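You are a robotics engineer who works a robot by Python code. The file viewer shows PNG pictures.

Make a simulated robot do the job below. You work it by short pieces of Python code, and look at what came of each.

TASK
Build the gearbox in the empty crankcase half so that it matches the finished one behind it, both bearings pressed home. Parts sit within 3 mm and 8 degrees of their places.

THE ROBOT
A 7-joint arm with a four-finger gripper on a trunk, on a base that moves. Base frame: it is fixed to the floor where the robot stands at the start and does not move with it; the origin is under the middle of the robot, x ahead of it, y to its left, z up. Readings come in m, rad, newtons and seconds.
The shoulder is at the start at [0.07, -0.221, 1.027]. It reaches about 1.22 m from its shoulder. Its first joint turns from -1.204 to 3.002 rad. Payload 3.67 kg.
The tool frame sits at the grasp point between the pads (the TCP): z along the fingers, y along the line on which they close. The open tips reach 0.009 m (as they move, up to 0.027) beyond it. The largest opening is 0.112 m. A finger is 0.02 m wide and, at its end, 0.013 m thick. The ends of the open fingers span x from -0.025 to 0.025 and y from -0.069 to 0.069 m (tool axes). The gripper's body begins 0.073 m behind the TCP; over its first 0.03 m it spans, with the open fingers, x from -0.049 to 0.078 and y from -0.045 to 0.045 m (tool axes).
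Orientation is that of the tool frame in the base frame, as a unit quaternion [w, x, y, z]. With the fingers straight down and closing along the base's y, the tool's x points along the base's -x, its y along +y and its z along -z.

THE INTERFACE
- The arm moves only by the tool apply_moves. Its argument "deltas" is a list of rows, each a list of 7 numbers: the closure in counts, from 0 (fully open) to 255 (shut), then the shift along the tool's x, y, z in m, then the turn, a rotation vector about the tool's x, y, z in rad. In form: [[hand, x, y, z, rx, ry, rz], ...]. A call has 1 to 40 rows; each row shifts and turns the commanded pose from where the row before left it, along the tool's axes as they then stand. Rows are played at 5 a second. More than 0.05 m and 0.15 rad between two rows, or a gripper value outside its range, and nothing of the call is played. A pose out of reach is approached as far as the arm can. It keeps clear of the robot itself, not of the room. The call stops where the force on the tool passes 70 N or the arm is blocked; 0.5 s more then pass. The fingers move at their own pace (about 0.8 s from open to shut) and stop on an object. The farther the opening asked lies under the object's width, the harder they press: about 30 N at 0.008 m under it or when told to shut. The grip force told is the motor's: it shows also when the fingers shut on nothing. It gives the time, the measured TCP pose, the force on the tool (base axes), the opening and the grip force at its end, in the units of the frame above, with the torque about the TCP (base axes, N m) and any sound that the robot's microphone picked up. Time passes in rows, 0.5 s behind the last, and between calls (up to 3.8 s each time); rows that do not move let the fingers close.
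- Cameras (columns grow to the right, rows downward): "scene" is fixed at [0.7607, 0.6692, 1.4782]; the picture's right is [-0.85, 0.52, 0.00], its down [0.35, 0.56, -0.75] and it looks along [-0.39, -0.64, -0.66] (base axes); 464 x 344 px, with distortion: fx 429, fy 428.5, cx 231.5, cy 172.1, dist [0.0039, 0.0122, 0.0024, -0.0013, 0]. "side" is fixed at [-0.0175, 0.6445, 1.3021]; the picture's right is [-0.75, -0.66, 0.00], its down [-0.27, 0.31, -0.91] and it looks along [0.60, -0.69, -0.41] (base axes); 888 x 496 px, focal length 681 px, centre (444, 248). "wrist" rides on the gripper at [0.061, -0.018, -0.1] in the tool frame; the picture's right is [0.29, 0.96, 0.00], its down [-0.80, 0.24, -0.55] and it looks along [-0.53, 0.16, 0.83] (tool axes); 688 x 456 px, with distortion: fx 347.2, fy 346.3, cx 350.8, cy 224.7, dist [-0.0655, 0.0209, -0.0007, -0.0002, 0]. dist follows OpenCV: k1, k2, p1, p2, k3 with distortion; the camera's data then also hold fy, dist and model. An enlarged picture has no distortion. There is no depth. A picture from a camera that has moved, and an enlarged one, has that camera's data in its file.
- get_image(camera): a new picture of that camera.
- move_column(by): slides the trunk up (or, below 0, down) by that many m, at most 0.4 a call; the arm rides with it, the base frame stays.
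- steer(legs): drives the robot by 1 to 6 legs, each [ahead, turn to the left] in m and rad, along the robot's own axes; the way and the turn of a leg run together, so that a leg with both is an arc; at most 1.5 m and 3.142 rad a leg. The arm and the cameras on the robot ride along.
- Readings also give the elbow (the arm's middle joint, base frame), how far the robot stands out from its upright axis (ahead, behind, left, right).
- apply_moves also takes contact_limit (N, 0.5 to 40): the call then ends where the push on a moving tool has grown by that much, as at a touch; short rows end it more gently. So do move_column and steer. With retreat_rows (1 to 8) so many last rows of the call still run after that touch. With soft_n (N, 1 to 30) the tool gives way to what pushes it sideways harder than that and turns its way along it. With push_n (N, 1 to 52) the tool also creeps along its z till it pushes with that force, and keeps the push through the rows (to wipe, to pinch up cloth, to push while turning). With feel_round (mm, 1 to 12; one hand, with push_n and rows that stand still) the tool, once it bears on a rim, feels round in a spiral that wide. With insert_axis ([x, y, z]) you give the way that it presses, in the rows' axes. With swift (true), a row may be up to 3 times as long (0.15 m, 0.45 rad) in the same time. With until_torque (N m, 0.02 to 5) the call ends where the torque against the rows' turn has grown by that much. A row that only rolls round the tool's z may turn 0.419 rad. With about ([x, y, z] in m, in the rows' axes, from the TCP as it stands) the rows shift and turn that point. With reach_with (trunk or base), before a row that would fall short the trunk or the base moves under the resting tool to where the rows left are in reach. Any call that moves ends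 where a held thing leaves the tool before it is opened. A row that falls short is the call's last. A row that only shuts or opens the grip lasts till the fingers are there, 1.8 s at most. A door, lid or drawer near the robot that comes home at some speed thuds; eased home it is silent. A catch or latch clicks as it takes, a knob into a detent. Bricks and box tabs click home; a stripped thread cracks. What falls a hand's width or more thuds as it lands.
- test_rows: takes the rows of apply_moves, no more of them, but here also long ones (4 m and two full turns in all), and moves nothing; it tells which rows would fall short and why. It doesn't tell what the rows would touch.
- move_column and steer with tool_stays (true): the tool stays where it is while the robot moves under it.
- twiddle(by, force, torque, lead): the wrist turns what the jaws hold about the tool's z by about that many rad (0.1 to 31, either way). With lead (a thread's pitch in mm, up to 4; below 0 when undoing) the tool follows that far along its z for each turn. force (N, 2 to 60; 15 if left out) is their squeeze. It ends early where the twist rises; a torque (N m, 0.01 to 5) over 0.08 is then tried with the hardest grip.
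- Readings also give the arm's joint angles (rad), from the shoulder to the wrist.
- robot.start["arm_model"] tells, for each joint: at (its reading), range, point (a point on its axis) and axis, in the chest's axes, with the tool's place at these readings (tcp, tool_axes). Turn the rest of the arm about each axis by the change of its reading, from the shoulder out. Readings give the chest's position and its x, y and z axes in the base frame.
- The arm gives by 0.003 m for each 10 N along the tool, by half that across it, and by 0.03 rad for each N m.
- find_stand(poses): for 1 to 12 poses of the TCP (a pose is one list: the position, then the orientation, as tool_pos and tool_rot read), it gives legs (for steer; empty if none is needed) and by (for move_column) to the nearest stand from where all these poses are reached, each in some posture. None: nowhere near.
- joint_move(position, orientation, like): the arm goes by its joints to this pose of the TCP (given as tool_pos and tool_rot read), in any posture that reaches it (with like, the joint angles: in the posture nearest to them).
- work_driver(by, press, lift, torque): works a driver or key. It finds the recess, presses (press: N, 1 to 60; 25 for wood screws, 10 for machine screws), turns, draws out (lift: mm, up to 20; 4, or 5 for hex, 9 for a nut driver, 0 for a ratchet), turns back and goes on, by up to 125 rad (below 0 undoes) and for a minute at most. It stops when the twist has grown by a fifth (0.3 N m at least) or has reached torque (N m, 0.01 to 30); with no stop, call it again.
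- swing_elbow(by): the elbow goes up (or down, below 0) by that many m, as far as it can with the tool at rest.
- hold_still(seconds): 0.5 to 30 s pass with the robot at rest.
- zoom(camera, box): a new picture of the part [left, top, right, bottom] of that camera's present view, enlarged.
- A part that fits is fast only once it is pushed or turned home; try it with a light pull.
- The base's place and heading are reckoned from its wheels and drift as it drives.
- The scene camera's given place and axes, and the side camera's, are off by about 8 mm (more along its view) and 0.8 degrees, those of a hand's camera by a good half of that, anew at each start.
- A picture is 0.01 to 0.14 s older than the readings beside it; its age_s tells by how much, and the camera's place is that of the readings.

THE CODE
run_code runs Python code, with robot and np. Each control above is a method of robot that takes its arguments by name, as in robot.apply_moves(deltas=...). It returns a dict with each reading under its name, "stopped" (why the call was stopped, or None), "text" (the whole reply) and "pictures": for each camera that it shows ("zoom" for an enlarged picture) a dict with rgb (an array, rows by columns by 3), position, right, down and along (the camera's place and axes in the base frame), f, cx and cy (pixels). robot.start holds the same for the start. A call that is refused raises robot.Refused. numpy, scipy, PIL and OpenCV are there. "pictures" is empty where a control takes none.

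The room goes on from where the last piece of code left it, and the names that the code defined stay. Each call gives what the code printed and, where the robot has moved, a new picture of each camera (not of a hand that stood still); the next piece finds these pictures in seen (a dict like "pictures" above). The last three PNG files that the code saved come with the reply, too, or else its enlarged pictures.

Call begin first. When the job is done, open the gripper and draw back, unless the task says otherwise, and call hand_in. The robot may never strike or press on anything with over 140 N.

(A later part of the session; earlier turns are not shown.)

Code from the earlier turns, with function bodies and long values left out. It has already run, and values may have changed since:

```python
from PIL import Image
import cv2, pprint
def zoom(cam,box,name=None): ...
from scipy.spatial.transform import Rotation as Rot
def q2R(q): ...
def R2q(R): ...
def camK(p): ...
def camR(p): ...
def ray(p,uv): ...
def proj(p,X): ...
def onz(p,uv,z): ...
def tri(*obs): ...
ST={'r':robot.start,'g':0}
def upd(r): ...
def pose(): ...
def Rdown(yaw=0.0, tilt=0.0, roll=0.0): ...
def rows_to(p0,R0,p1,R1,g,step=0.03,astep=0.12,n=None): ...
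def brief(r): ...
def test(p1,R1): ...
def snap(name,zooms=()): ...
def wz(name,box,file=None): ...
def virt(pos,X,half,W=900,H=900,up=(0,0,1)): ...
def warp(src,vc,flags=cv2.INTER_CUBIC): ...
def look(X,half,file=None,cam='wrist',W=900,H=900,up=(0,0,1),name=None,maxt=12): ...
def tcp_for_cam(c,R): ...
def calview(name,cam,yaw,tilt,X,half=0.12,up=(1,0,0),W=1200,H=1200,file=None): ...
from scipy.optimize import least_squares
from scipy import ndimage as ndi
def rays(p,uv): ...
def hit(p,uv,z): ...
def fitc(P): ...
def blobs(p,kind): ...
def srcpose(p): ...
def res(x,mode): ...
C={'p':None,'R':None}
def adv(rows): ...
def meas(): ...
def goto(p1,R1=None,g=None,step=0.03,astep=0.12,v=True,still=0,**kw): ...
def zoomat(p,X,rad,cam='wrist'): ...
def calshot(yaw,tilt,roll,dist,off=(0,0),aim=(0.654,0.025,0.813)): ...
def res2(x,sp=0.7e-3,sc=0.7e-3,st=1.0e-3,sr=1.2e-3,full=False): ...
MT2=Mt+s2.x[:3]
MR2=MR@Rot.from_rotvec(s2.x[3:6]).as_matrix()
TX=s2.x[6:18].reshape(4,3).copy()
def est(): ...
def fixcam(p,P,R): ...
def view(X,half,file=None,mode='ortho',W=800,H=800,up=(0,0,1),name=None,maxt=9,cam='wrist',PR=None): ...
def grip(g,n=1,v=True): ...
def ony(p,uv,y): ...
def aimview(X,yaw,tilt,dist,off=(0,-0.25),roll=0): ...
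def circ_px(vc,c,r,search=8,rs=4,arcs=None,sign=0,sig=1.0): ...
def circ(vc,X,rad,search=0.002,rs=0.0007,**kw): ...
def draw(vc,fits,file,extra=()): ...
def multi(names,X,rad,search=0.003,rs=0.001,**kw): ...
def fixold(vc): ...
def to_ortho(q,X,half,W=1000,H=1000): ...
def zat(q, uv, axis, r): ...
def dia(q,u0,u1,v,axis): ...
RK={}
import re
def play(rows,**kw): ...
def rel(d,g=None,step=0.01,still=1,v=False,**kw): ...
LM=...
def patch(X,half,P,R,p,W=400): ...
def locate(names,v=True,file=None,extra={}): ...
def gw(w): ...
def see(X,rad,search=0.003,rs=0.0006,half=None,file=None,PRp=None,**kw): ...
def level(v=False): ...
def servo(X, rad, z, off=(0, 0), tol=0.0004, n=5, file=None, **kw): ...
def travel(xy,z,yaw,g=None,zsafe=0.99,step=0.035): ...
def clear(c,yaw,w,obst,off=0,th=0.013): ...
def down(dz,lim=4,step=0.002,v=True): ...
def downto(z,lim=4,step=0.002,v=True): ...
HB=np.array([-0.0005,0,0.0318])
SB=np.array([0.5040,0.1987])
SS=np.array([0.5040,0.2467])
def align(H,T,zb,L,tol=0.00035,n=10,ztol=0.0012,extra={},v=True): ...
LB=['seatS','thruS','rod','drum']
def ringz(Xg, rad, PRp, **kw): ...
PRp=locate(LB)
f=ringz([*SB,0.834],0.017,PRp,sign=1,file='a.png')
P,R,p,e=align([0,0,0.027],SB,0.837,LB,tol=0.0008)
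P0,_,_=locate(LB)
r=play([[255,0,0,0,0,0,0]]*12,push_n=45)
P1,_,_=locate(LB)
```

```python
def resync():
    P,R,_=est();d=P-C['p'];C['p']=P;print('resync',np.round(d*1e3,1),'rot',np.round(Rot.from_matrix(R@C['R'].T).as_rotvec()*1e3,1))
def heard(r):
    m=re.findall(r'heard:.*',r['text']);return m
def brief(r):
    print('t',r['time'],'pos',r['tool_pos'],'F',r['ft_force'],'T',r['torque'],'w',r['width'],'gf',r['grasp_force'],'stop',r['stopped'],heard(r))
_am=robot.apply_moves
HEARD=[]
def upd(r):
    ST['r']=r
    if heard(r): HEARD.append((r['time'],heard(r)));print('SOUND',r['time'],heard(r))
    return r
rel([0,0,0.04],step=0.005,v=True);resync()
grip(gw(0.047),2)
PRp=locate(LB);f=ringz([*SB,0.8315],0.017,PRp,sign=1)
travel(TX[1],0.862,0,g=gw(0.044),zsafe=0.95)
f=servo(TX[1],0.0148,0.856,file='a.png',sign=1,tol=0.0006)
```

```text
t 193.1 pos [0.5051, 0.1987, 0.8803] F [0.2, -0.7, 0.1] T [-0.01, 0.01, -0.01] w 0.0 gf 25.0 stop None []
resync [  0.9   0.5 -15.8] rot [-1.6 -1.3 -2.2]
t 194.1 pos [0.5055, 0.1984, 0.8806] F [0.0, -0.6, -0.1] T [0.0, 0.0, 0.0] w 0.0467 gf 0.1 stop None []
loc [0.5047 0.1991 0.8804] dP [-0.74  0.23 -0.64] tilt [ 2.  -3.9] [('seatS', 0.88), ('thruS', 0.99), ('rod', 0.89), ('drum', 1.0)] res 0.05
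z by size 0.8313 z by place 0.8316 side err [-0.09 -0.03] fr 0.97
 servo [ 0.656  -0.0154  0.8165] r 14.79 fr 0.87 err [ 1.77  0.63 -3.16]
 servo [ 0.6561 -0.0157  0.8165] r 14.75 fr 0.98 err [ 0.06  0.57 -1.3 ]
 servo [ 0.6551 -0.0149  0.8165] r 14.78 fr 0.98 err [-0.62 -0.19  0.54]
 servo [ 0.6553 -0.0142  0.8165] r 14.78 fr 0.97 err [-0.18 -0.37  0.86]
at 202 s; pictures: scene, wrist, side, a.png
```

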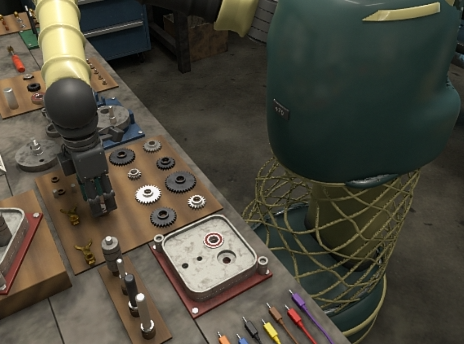

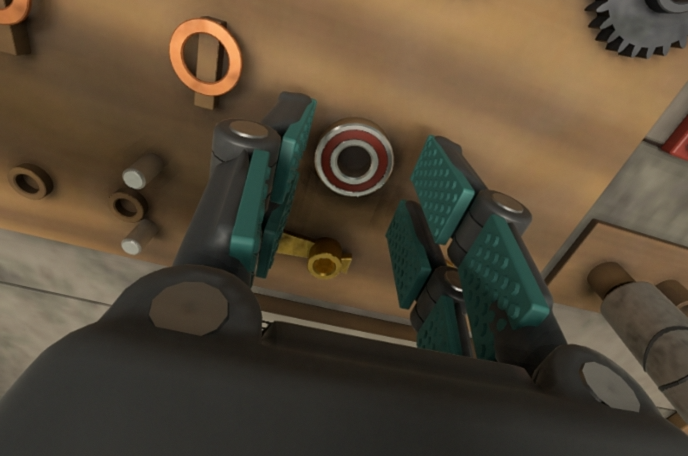

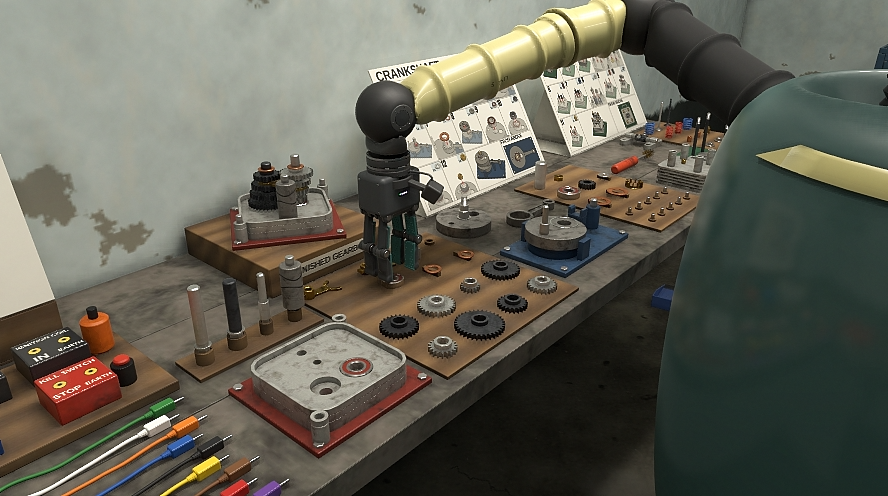

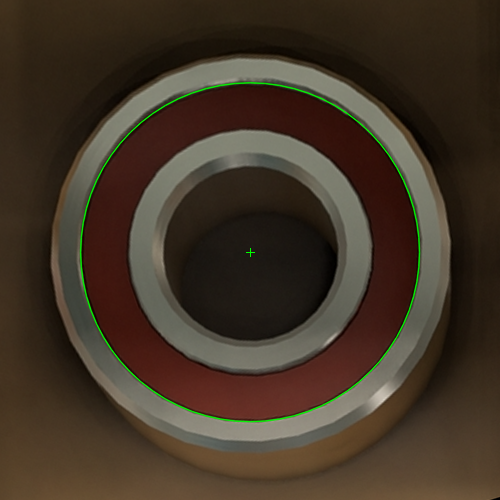

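```python
r=downto(0.8380)
f=see(f['c'],0.0148,sign=1,rs=0.0004);print(f['tool'],f['r'],f['fr'],f['P'])
assert not r['stopped'] and np.linalg.norm(f['tool'][:2])<0.0015
r=grip(gw(0.020),3)
f=see(f['c'],0.0148,sign=1,rs=0.0004);print(f['tool'],f['r'],f['fr'],f['P'])
HT=f['tool'].copy()
r=rel([0,0,0.03],v=True,step=0.005)
travel(SS,0.885,-180,zsafe=0.96)
P,R,p=est();f=see(P+R@HT,0.0148,sign=1,rs=0.0004,file='a.png');print(f['tool'],f['r'],f['fr'],f['P'])
HB=f['tool']+[0,0,0.0105]
LM['brgB']=([*SB,0.8315],0.017)
LS=['rod','drum','brgB','boss1']
P,R,p,e=align(HB,SS,0.833,LS)
```

```text
t 203.9 pos [0.656, -0.0132, 0.8378] F [0.8, -0.6, 0.3] T [0.0, -0.02, 0.01] w 0.044 gf 0.0 stop None []
[0.0005 0.0001 0.0219] 0.01477268125075605 0.9 [ 0.6565 -0.0143  0.8383]
t 204.9 pos [0.6562, -0.0134, 0.8376] F [0.4, 0.0, 0.3] T [0.01, 0.01, 0.03] w 0.0342 gf 29.8 stop None []
[ 0.0007 -0.0001  0.0217] 0.014813129107895805 0.8444444444444444 [ 0.6567 -0.0144  0.8381]
t 206.6 pos [0.6538, -0.0132, 0.8682] F [0.1, 0.3, 0.6] T [-0.02, 0.0, 0.0] w 0.0342 gf 29.7 stop None []
[ 0.0006 -0.0001  0.0217] 0.014777067104177454 0.9666666666666667 [0.5033 0.245  0.8828]
loc [0.5028 0.246  0.8829] dP [-0.5   0.93  0.11] tilt [ 0.8 -4.9] [('rod', 1.0), ('brgB', 0.58), ('boss1', 0.46)] res 0.12
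  align err [  0.37   0.66 -17.72]
  align err [ 0.44 -0.31  0.  ]
  align err [ 0.25 -0.27  0.25]
  align err [0.29 0.43 0.12]
  align err [0.32 0.45 0.45]
  align err [0.16 0.44 0.85]
  align err [ 0.38 -1.07  0.87]
  align err [-1.08 -0.46  0.13]
  align err [-0.12  0.22 -0.06]
at 221 s; pictures: scene, wrist, side, a.png
```

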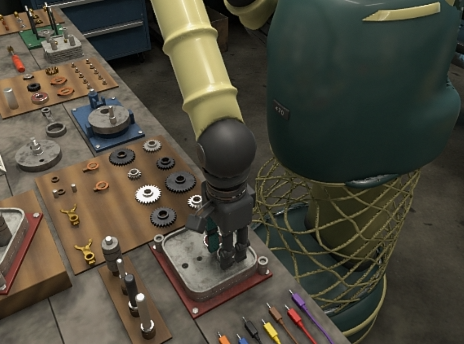

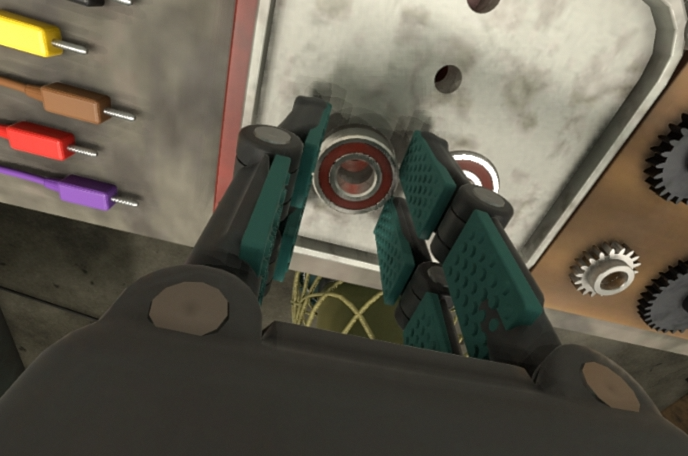

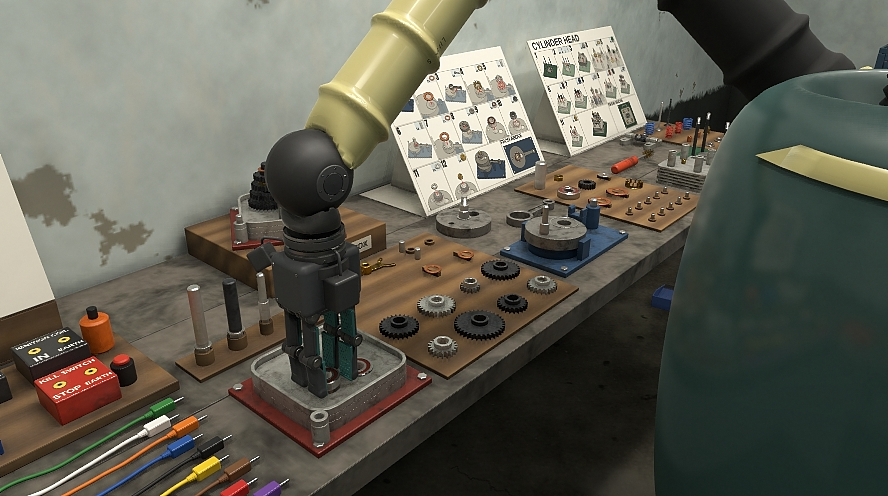

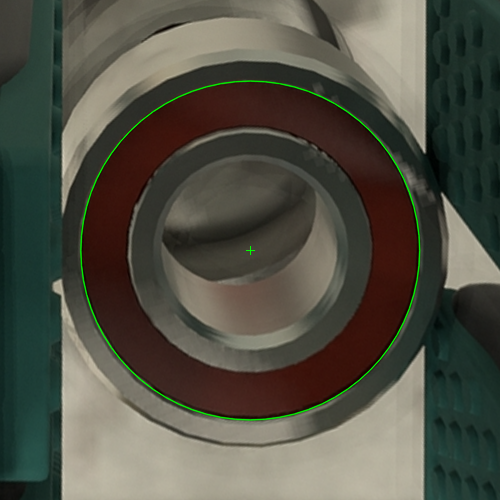

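```python
r=down(0.0060,lim=6,step=0.001)
P,R,p=locate(LS);bot=P+R@HB;print('bottom',bot)
f=see(P+R@(HB-[0,0,0.0105]),0.0148,sign=1,rs=0.0004,PRp=(P,R,p));print(f['c'],f['tool'],f['r'],f['fr'])
if bot[2]<0.8282:
    grip(gw(0.042),3);rel([0,0,0.02],step=0.005)
    PRp=locate(LS);f=ringz([*SS,0.8315],0.0148,PRp,sign=1,file='a.png')
```

```text
t 222.6 pos [0.5034, 0.2467, 0.8602] F [-1.4, -1.4, 2.1] T [-0.02, 0.02, 0.0] w 0.0342 gf 30.0 stop None []
loc [0.5035 0.2472 0.8598] dP [-0.37  0.32 -0.54] tilt [ 0.7 -3.6] [('rod', 1.0), ('brgB', 0.52)] res 0.12
bottom [0.5043 0.2473 0.8277]
[0.5042 0.2473 0.8382] [ 0.0006 -0.0001  0.0217] 0.014785593960194937 1.0
t 223.8 pos [0.5029, 0.2485, 0.8592] F [0.1, -0.6, 0.3] T [0.0, 0.05, -0.02] w 0.0415 gf 0.0 stop None []
loc [0.5038 0.247  0.8787] dP [ 0.   -0.13 -0.8 ] tilt [ 1.2 -5. ] [('rod', 1.0), ('brgB', 0.53)] res 0.05
z by size 0.8382 z by place 0.834 side err [-0.2   0.62] fr 0.52
at 225 s; pictures: scene, wrist, side, a.png
```

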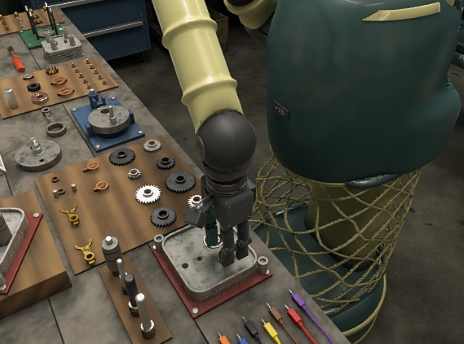

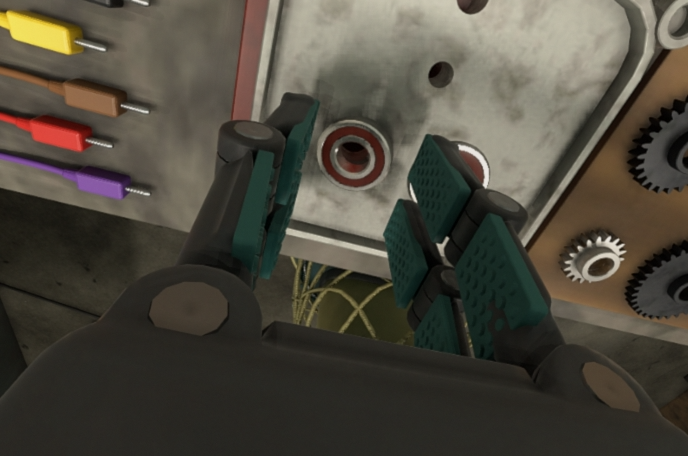

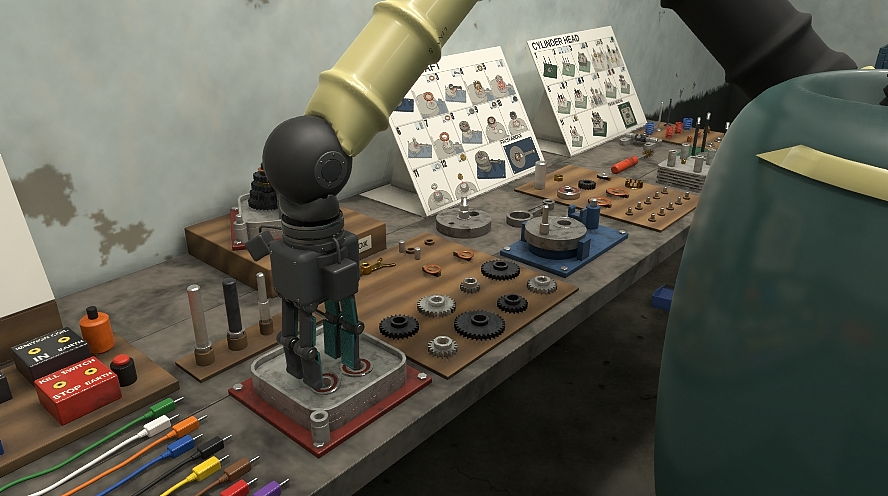

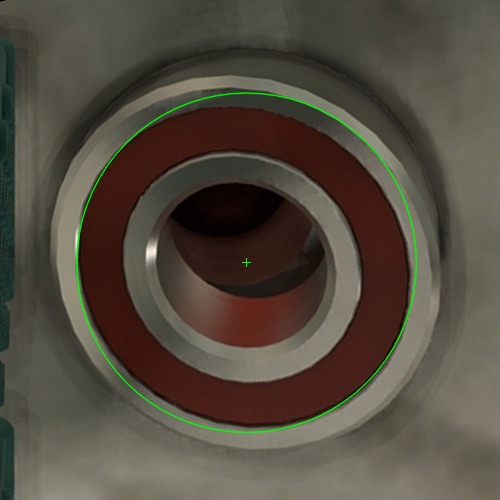

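```python
rel([0,0,0.03],step=0.01)
z=zoom('side',[295,350,375,405],'b.png')
def ring3d(vc,kind='red'):
    o,i=max(blobs(vc,kind),key=lambda b:len(b[0]));return o,i
def fit_tilt(obs,X0,ro):
    def f(x):
        n=np.array([x[3],x[4],1.]);n/=np.linalg.norm(n);out=[]
        for vc,o in obs:
            v=rays(vc,o);c=vc['position'];t=((x[:3]-c)@n)/(v@n);Pp=c+v*t[:,None]
            out+=list((np.linalg.norm(Pp-x[:3],axis=1)-ro)*1e3)
        return np.array(out)
    s_=least_squares(f,np.r_[X0,0,0],loss='soft_l1',f_scale=0.1,x_scale=[1e-3]*3+[1e-2]*2)
    print('centre',s_.x[:3],'tilt deg',np.degrees(s_.x[3:]),'rms',np.sqrt(np.mean(s_.fun**2)));return s_.x
P,R,p=locate(LS)
vc=patch(np.array([*SS,0.835]),0.022,P,R,p,500);Image.fromarray(vc['rgb']).save('a.png')
o,i=ring3d(vc);x=fit_tilt([(vc,o)],[*SS,0.835],0.0147)
```

```text
loc [0.5032 0.2475 0.9103] dP [-0.19  1.43  0.04] tilt [ 0.7 -5.4] [('rod', 1.0), ('brgB', 0.73), ('boss1', 0.74)] res 0.17
Traceback (most recent call last):
  File "code41", line 17, in <module>
    o,i=ring3d(vc);x=fit_tilt([(vc,o)],[*SS,0.835],0.0147)
        ~~~~~~^^^^
  File "code41", line 5, in ring3d
    o,i=max(blobs(vc,kind),key=lambda b:len(b[0]));return o,i
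        ~~~^^^^^^^^^^^^^^^^^^^^^^^^^^^^^^^^^^^^^^^
ValueError: max() iterable argument is empty
at 226 s; pictures: scene, wrist, side, b.png, a.png
```

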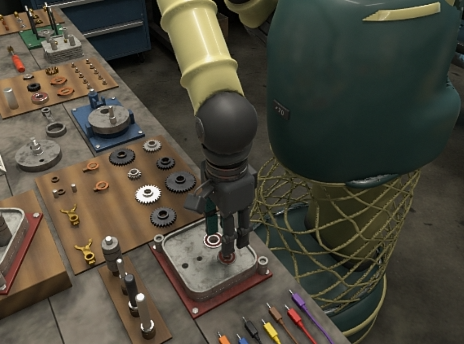

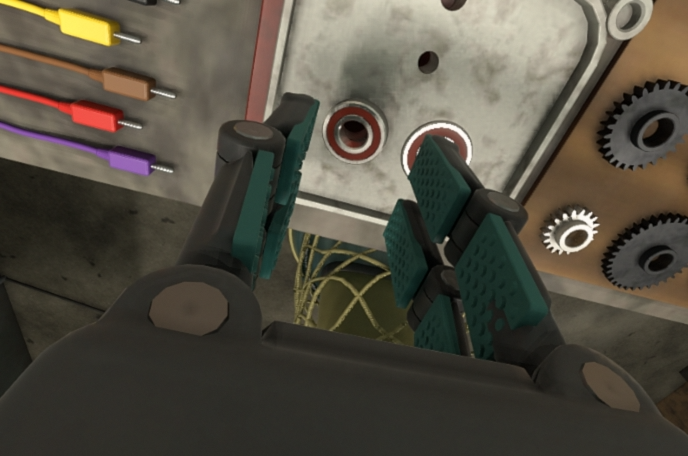

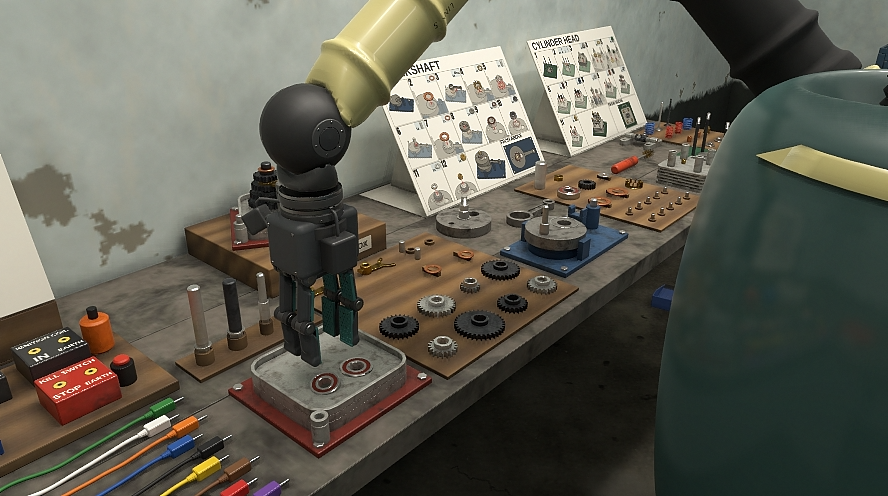

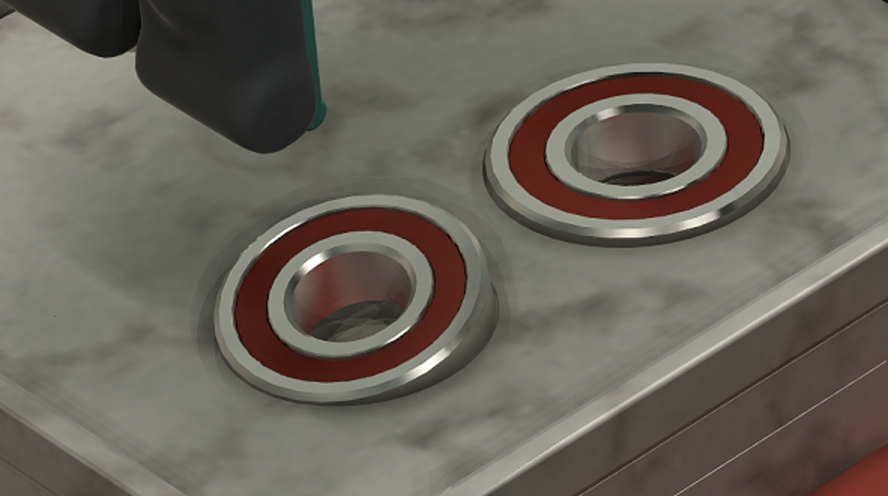

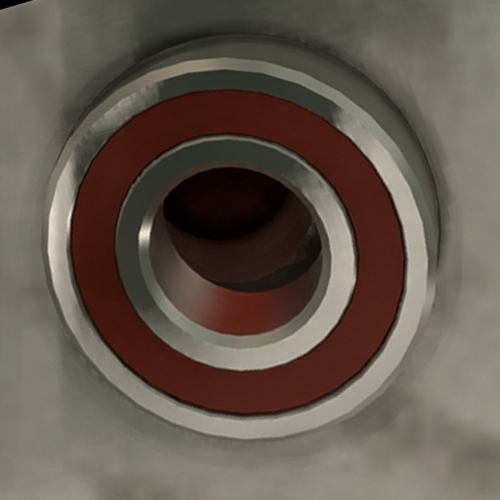

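```python
def redring(vc):
    im=vc['rgb'].astype(float);m=(im[...,0]>1.5*im[...,1])&(im[...,0]>30)
    m=ndi.binary_opening(m,iterations=1)
    cs,h=cv2.findContours(m.astype(np.uint8),cv2.RETR_EXTERNAL,cv2.CHAIN_APPROX_NONE)
    return max(cs,key=cv2.contourArea)[:,0,:].astype(float)
o=redring(vc);x=fit_tilt([(vc,o)],[*SS,0.835],0.0146)
```

```text
centre [0.504  0.2481 0.8357] tilt deg [-4.4112 11.9064] rms 0.04318873548643478
at 226 s; pictures: none, as the robot has not moved
```

```python
travel(SS,0.878,-70,g=255,zsafe=0.91)
LS2=['rod','drum','boss2','brgB']
P,R,p,e=align([0,0,0.0257],SS,0.843,LS2,tol=0.001)
r=down(0.013,lim=8,step=0.001)
P,R,p=locate(LS2);print('tips',P[2]-0.0257)
```

```text
loc [0.5036 0.2451 0.8755] dP [0. 0. 0.] tilt [ 3.5 -0.2] [] res None
  align err [ 0.35  1.48 -6.82]
  align err [-2.24 -0.83  0.15]
  align err [ 1.81  0.34 -1.19]
  align err [ 1.48 -0.61  1.58]
  align err [-1.68 -0.23 -2.02]
  align err [-0.04 -0.15  3.98]
  align err [ 0.08 -2.72 -2.9 ]
  align err [ 0.65  3.15 -1.  ]
  align err [-1.94 -1.56 -0.33]
  align err [-0.64  2.64  0.58]
t 239.0 pos [0.5007, 0.2453, 0.8628] F [-0.2, -0.3, 0.1] T [-0.02, -0.02, -0.04] w 0.0 gf 24.6 stop stopped in row 10: the force on the tool changed by as much as was asked; the commanded pose now lies on the row's line, as far along as the tool got []
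loc [0.4998 0.2464 0.8614] dP [-1.1   1.11 -1.69] tilt [ 4.1 -1. ] [('rod', 0.52)] res 0.01
tips 0.8356959532983608
at 239 s; pictures: scene, wrist, side, 887_zoom.png, 888_zoom.png, 889_zoom.png
```

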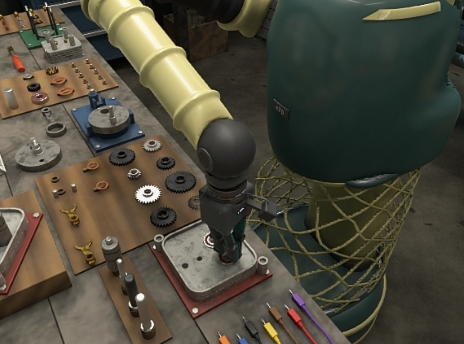

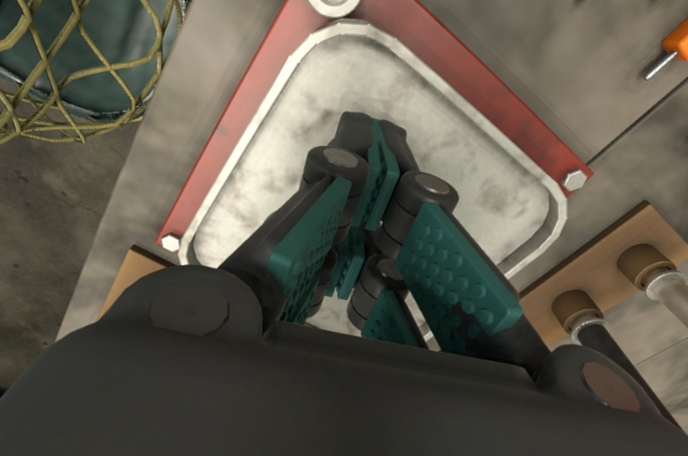

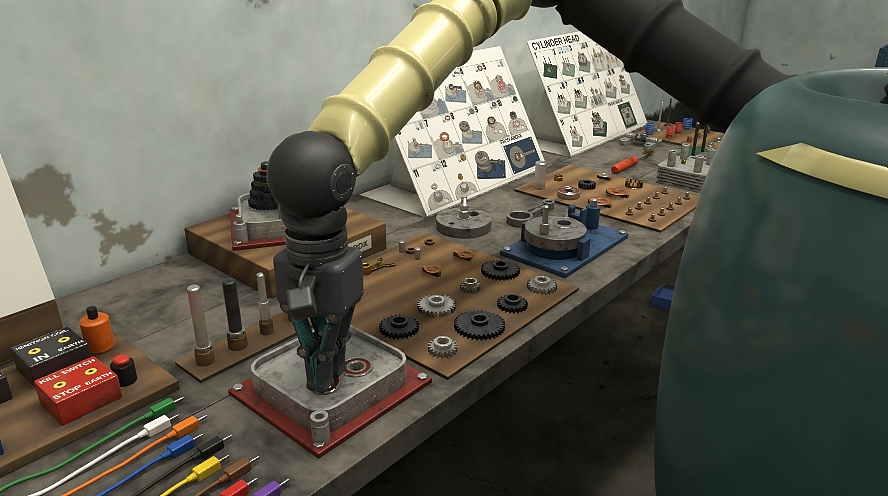

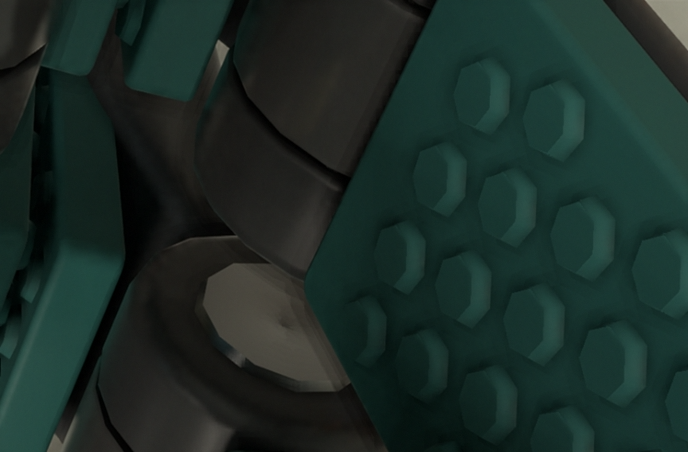

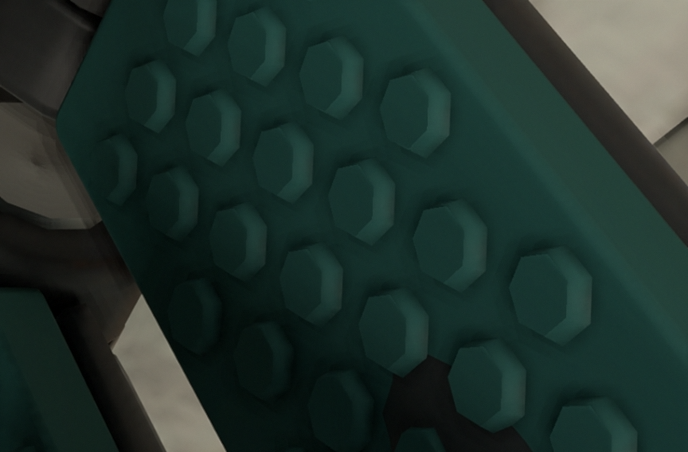

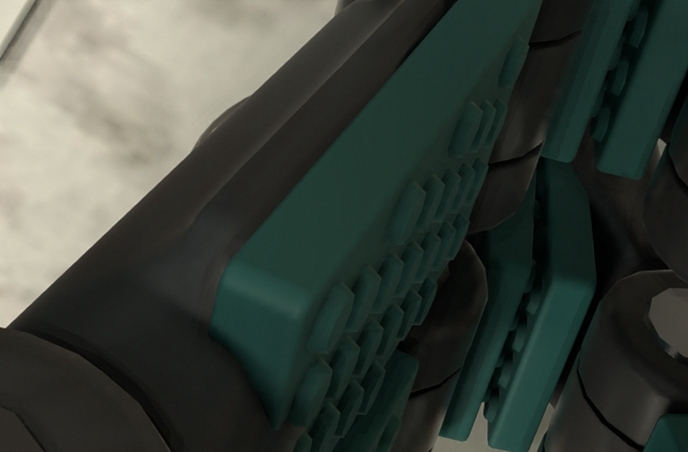

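```python
rel([0,0,0.04],step=0.008)
grip(gw(0.06),2)
z=zoom('side',[295,350,375,405],'b.png')
P,R,p=est()
vc=patch(np.array([*SS,0.835]),0.022,P,R,p,500);Image.fromarray(vc['rgb']).save('a.png')
o=redring(vc);x=fit_tilt([(vc,o)],[*SS,0.835],0.0146)
```

```text
t 241.4 pos [0.4999, 0.2446, 0.9037] F [-0.7, -0.1, 0.3] T [0.01, 0.0, -0.02] w 0.0602 gf 0.1 stop None []
centre [0.5032 0.2471 0.835 ] tilt deg [-2.6033 10.1785] rms 0.0347139215454169
at 241 s; pictures: scene, wrist, side, b.png, a.png
```

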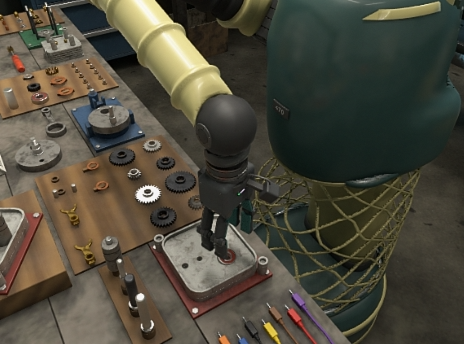

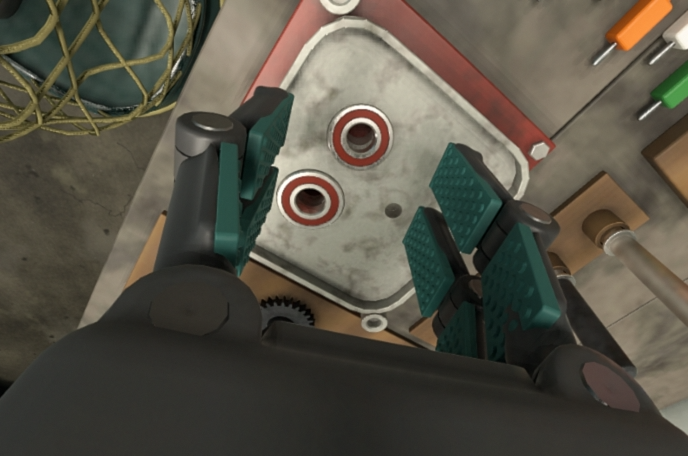

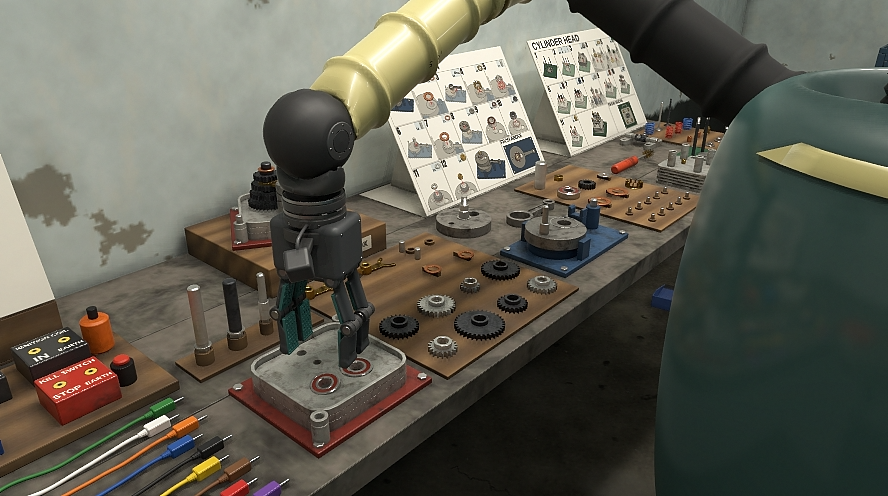

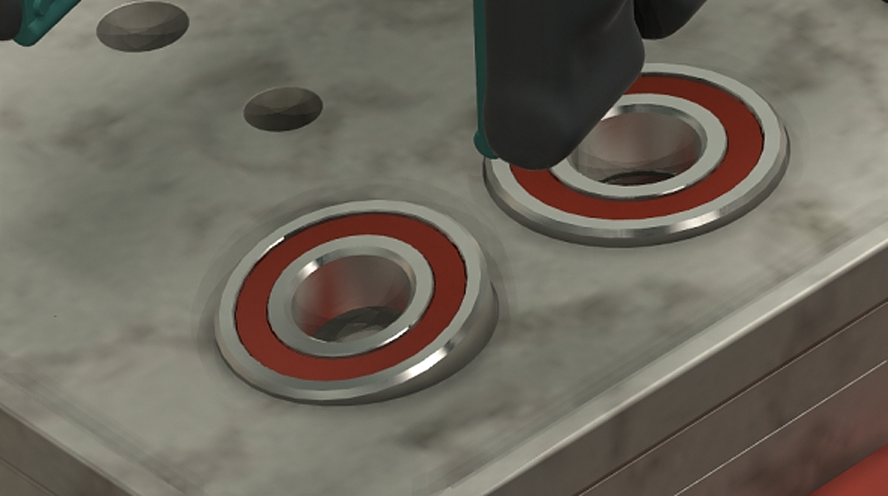

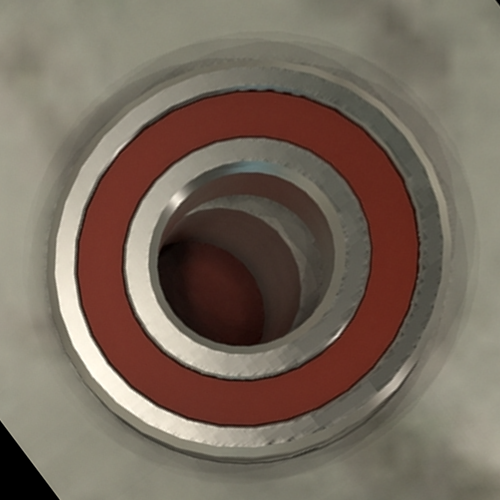

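```python
def locate(names,v=True,file=None,extra={}):
    P,R,p=est();obs=[]
    for n in names:
        X,rad=(extra.get(n) or LM[n])[:2];X=np.array(X,float)
        vc=patch(X,rad+0.005,P,R,p,W=int((rad+0.005)*2/0.0001) if rad<0.012 else 360)
        if vc is None: continue
        im=vc['rgb'].astype(float);teal=(im[...,1]>1.45*im[...,0]+4)
        if teal.mean()>0.25: continue
        f=circ(vc,X,rad,search=0.0022,rs=0.0001)
        if f['fr']>(0.8 if rad<0.012 else 0.55) and abs(f['r']-rad)<0.00025 and f['e']<0.6:
            obs.append((n,X,rad,(R@MR2).T@(f['c']-vc['position']),f))
    def rs_(x):
        Rn=Rot.from_rotvec(x[3:]).as_matrix()@R;c=P+x[:3]+Rn@MT2;o=list(x[:3]/0.5e-3)+list(x[3:]/0.8e-3)
        for n,X,rad,d,f in obs:
            v_=Rn@MR2@d;k=(X[2]-c[2])/v_[2];o+=list((c[:2]+k*v_[:2]-X[:2])/0.07e-3)
        return np.array(o)
    s_=least_squares(rs_,np.zeros(6),x_scale=1e-3,loss='soft_l1',f_scale=2)
    Pn=P+s_.x[:3];Rn=Rot.from_rotvec(s_.x[3:]).as_matrix()@R;ST['nobs']=len(obs)
    if v: print('loc',Pn,'dP',np.round(s_.x[:3]*1e3,2),'tilt',np.round(np.cross([0,0,-1],Rn[:,2])[:2]*1e3,1),[(o[0],round(float(o[4]['fr']),2),round(o[4]['e'],2)) for o in obs],'res',np.round(np.abs(s_.fun[6:]).max()*0.07,2) if obs else None)
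    return Pn,Rn,p
P,R,p,e=align([0,0,0.0257],SS,0.855,['rod','brgB'],tol=0.0007,n=4)
grip(255,4)
r=down(0.011,lim=5,step=0.003)
r=down(0.0125,lim=18,step=0.001)
print(est()[0])
```

```text
loc [0.5007 0.2452 0.9044] dP [0.23 0.81 0.12] tilt [ 5.1 -0.9] [('rod', 1.0, 0.25), ('brgB', 1.0, 0.45)] res 0.07
  align err [  3.28   1.35 -23.75]
  align err [-0.31  0.04  0.63]
t 244.3 pos [0.5037, 0.2461, 0.8794] F [0.2, 0.9, 0.3] T [-0.02, 0.0, 0.02] w 0.0001 gf 23.9 stop None []
t 245.6 pos [0.5057, 0.2468, 0.8692] F [0.4, -0.4, 0.2] T [0.0, 0.0, 0.02] w 0.0001 gf 24.7 stop None []
SOUND 248.4 ['heard: snap']
t 248.4 pos [0.5041, 0.2452, 0.8577] F [-0.5, -0.8, 3.0] T [-0.06, -0.02, -0.04] w 0.0001 gf 23.1 stop None ['heard: snap']
[0.5042 0.2456 0.8577]
at 248 s; pictures: scene, wrist, side, 899_zoom.png, 902_zoom.png, 903_zoom.png
```

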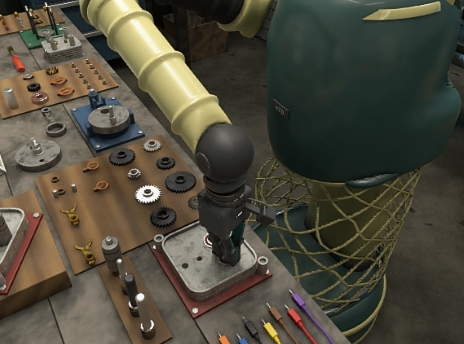

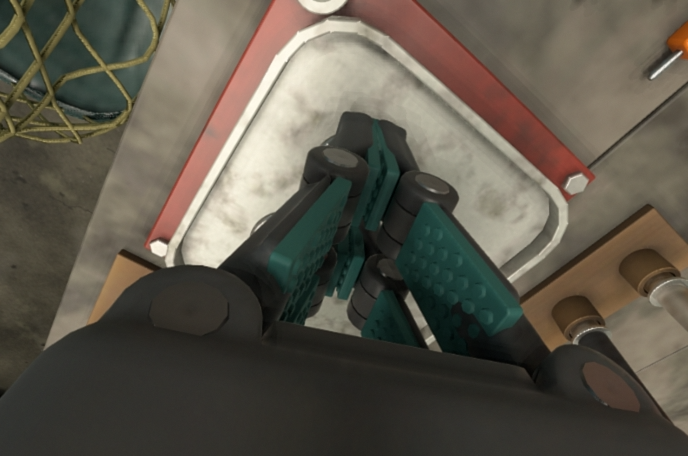

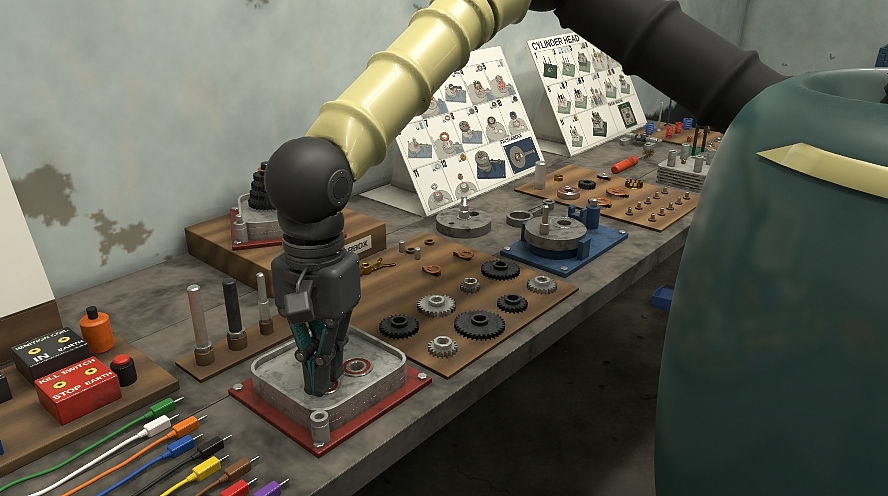

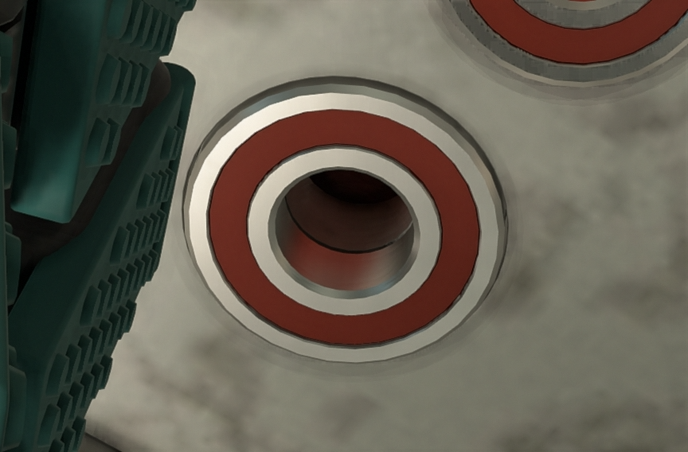

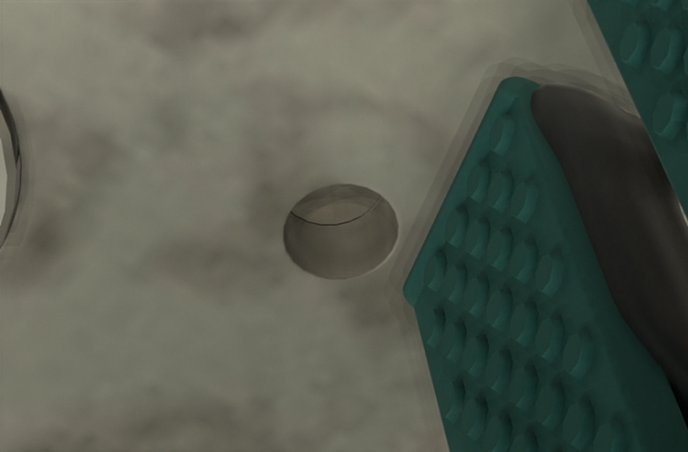

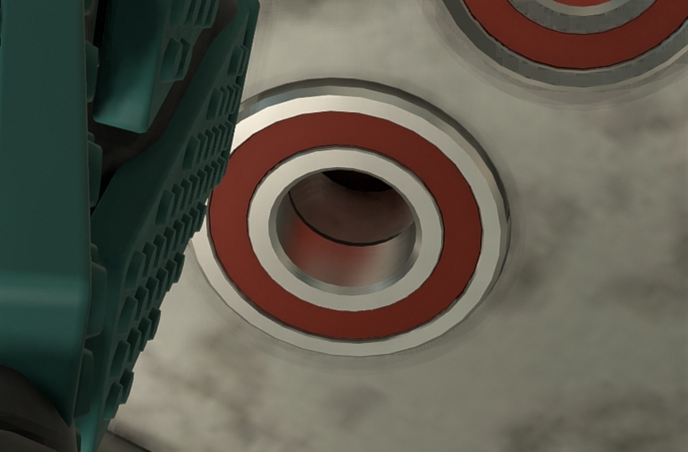

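```python
r=play([[255,0,0,0,0,0,0]]*12,push_n=45);brief(r)
rel([0,0,0.055],step=0.006,v=True);resync()
grip(gw(0.07),2)
z=zoom('side',[295,350,375,405],'b.png')
P,R,p=locate(['rod','drum'])
for T,ro in((SS,0.0146),(SB,0.0168)):
    vc=patch(np.array([*T,0.8315]),0.022,P,R,p,500);x=fit_tilt([(vc,redring(vc))],[*T,0.8315],ro)
LM['brgS']=([*SS,0.8315],0.0148)
```

```text
t 251.0 pos [0.504, 0.2451, 0.8577] F [0.5, -3.3, 46.4] T [-0.2, 0.11, 0.03] w 0.0001 gf 22.7 stop None []
t 253.4 pos [0.5049, 0.2475, 0.8932] F [-0.8, -0.5, 0.4] T [0.0, -0.02, 0.01] w 0.0001 gf 24.4 stop None []
resync [  1.4   1.7 -18.7] rot [ 2.8 -2.4  1.7]
t 254.3 pos [0.5046, 0.2472, 0.8932] F [0.3, -0.7, -0.3] T [-0.02, 0.0, 0.0] w 0.0703 gf 0.0 stop None []
loc [0.5054 0.247  0.8937] dP [-0.38 -0.09 -0.13] tilt [ 2.9 -2. ] [('rod', 1.0, 0.24)] res 0.01
centre [0.504  0.2467 0.832 ] tilt deg [-0.2363  0.3422] rms 0.04156912967191936
centre [0.5043 0.1983 0.8308] tilt deg [ 0.2976 -0.2992] rms 0.045404160779276045
at 254 s; pictures: scene, wrist, side, b.png
```

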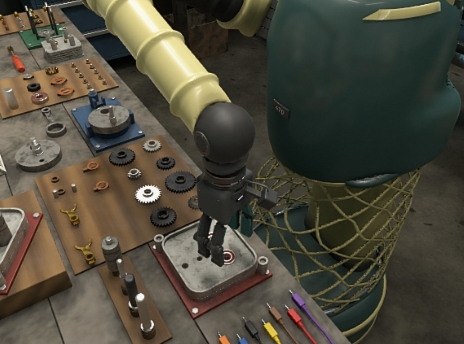

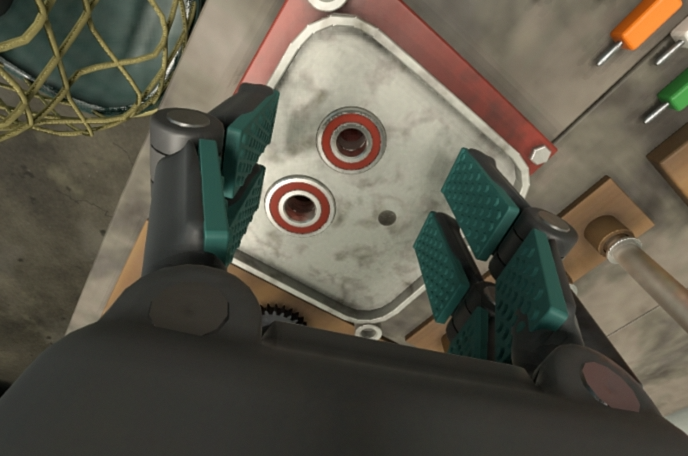

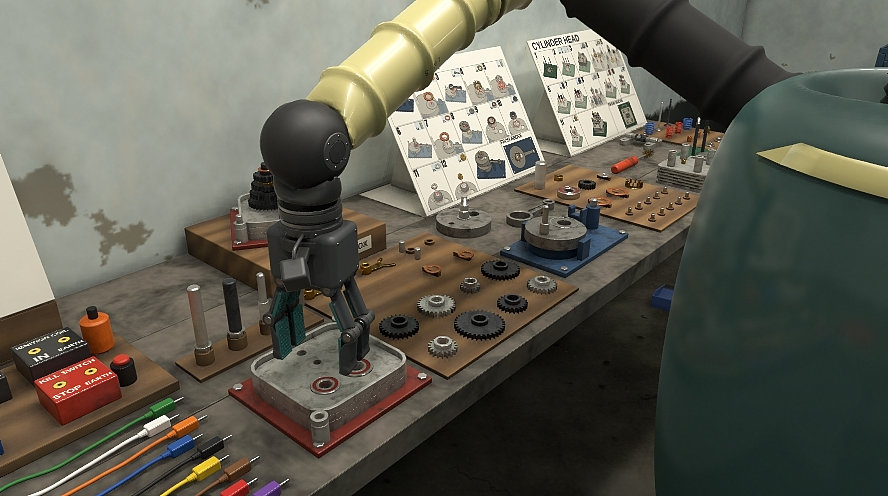

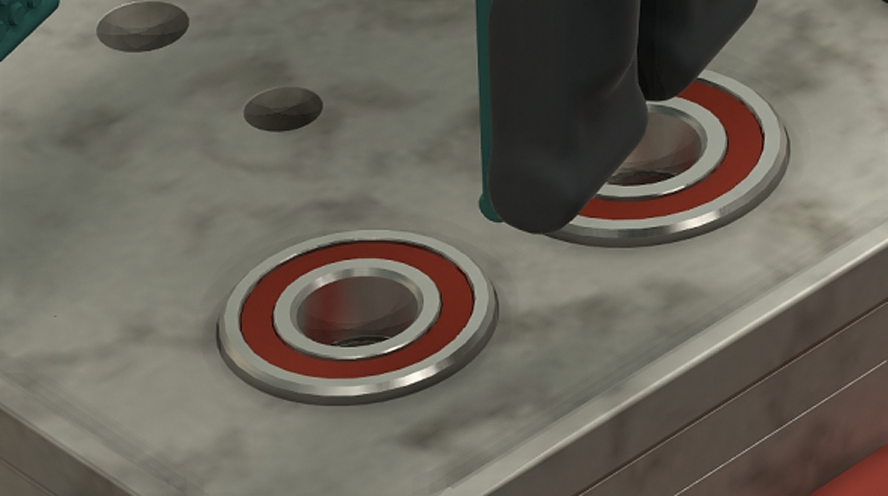

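```python
travel(RK['black'],0.945,-90,g=gw(0.034),zsafe=0.97)
f=see(RK['black'],0.0069,rs=0.0005,search=0.0025,file='a.png');print(f['c'],f['r'],f['fr'],f['tool'])
view([0.684,0.246,0.87],0.05,'b.png',mode='persp',W=700,H=700)
```

```text
[0.6836 0.2464 0.9042] 0.006324282863337736 0.7833333333333333 [0.0009 0.0018 0.0389]
at 258 s; pictures: scene, wrist, side, a.png, b.png
```

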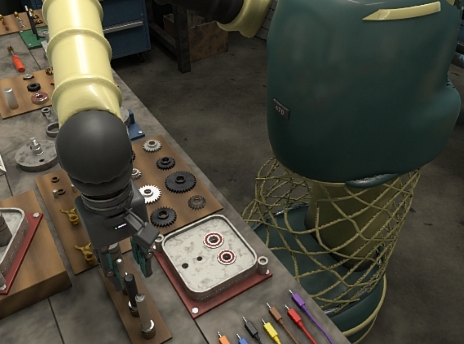

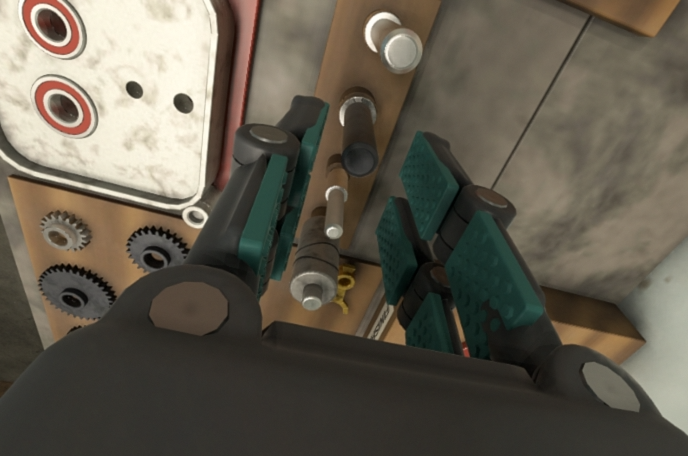

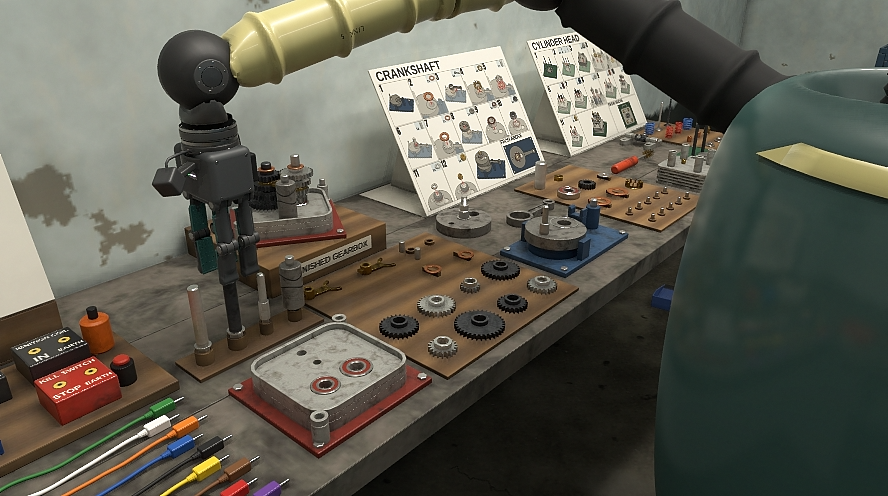

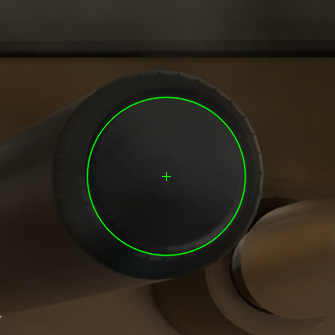

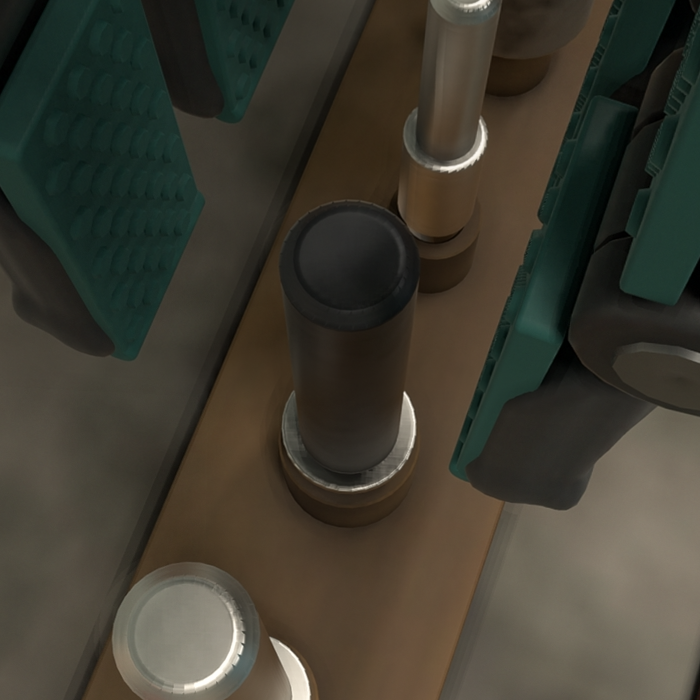

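```python
f=servo(RK['black'],0.0064,0.935,tol=0.0005,rs=0.0003)
r=downto(0.896,step=0.004)
f=see(RK['black'],0.0064,rs=0.0003,file='a.png');print(f['c'],f['r'],f['fr'],f['tool'])
assert not r['stopped']
r=grip(255,3)
f=see(RK['black'],0.0064,rs=0.0003,file='a.png');print(f['c'],f['r'],f['fr'],f['tool']);HT=f['tool'].copy()
r=down(-0.035,lim=8,step=0.003)
P,R,p=est();f=see(P+R@HT,0.0064,rs=0.0003);print(f['c'],f['r'],f['fr'],f['tool'])
vc=view(P+R@(HT+[0,0,0.06]),0.05,'b.png',mode='persp',W=800,H=800)
```

```text
servo [0.6836 0.2465 0.9042] r 6.33 fr 0.78 err [ 1.64  0.84 -8.07]
 servo [0.6835 0.2461 0.9042] r 6.31 fr 0.78 err [ 0.05  0.34 -0.84]
t 261.4 pos [0.6857, 0.2459, 0.8965] F [0.0, 0.0, -0.5] T [0.01, 0.01, 0.02] w 0.0344 gf 0.0 stop None []
[0.6843 0.2468 0.9042] 0.006625776676087775 0.8111111111111111 [ 0.0009 -0.0017 -0.0076]
t 262.4 pos [0.6844, 0.2445, 0.8969] F [-0.8, 0.3, -0.3] T [0.03, -0.02, 0.01] w 0.0132 gf 30.0 stop None []
[0.6846 0.2449 0.9042] 0.006374762336292777 0.8555555555555555 [-0.0005 -0.0002 -0.0068]
t 265.3 pos [0.6838, 0.2457, 0.9304] F [-0.7, 0.5, -1.9] T [0.01, 0.02, 0.01] w 0.0132 gf 30.0 stop None []
[0.6839 0.2458 0.9373] 0.006381363120764746 0.8444444444444444 [-0.0005 -0.0002 -0.0068]
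at 265 s; pictures: scene, wrist, side, a.png, b.png
```

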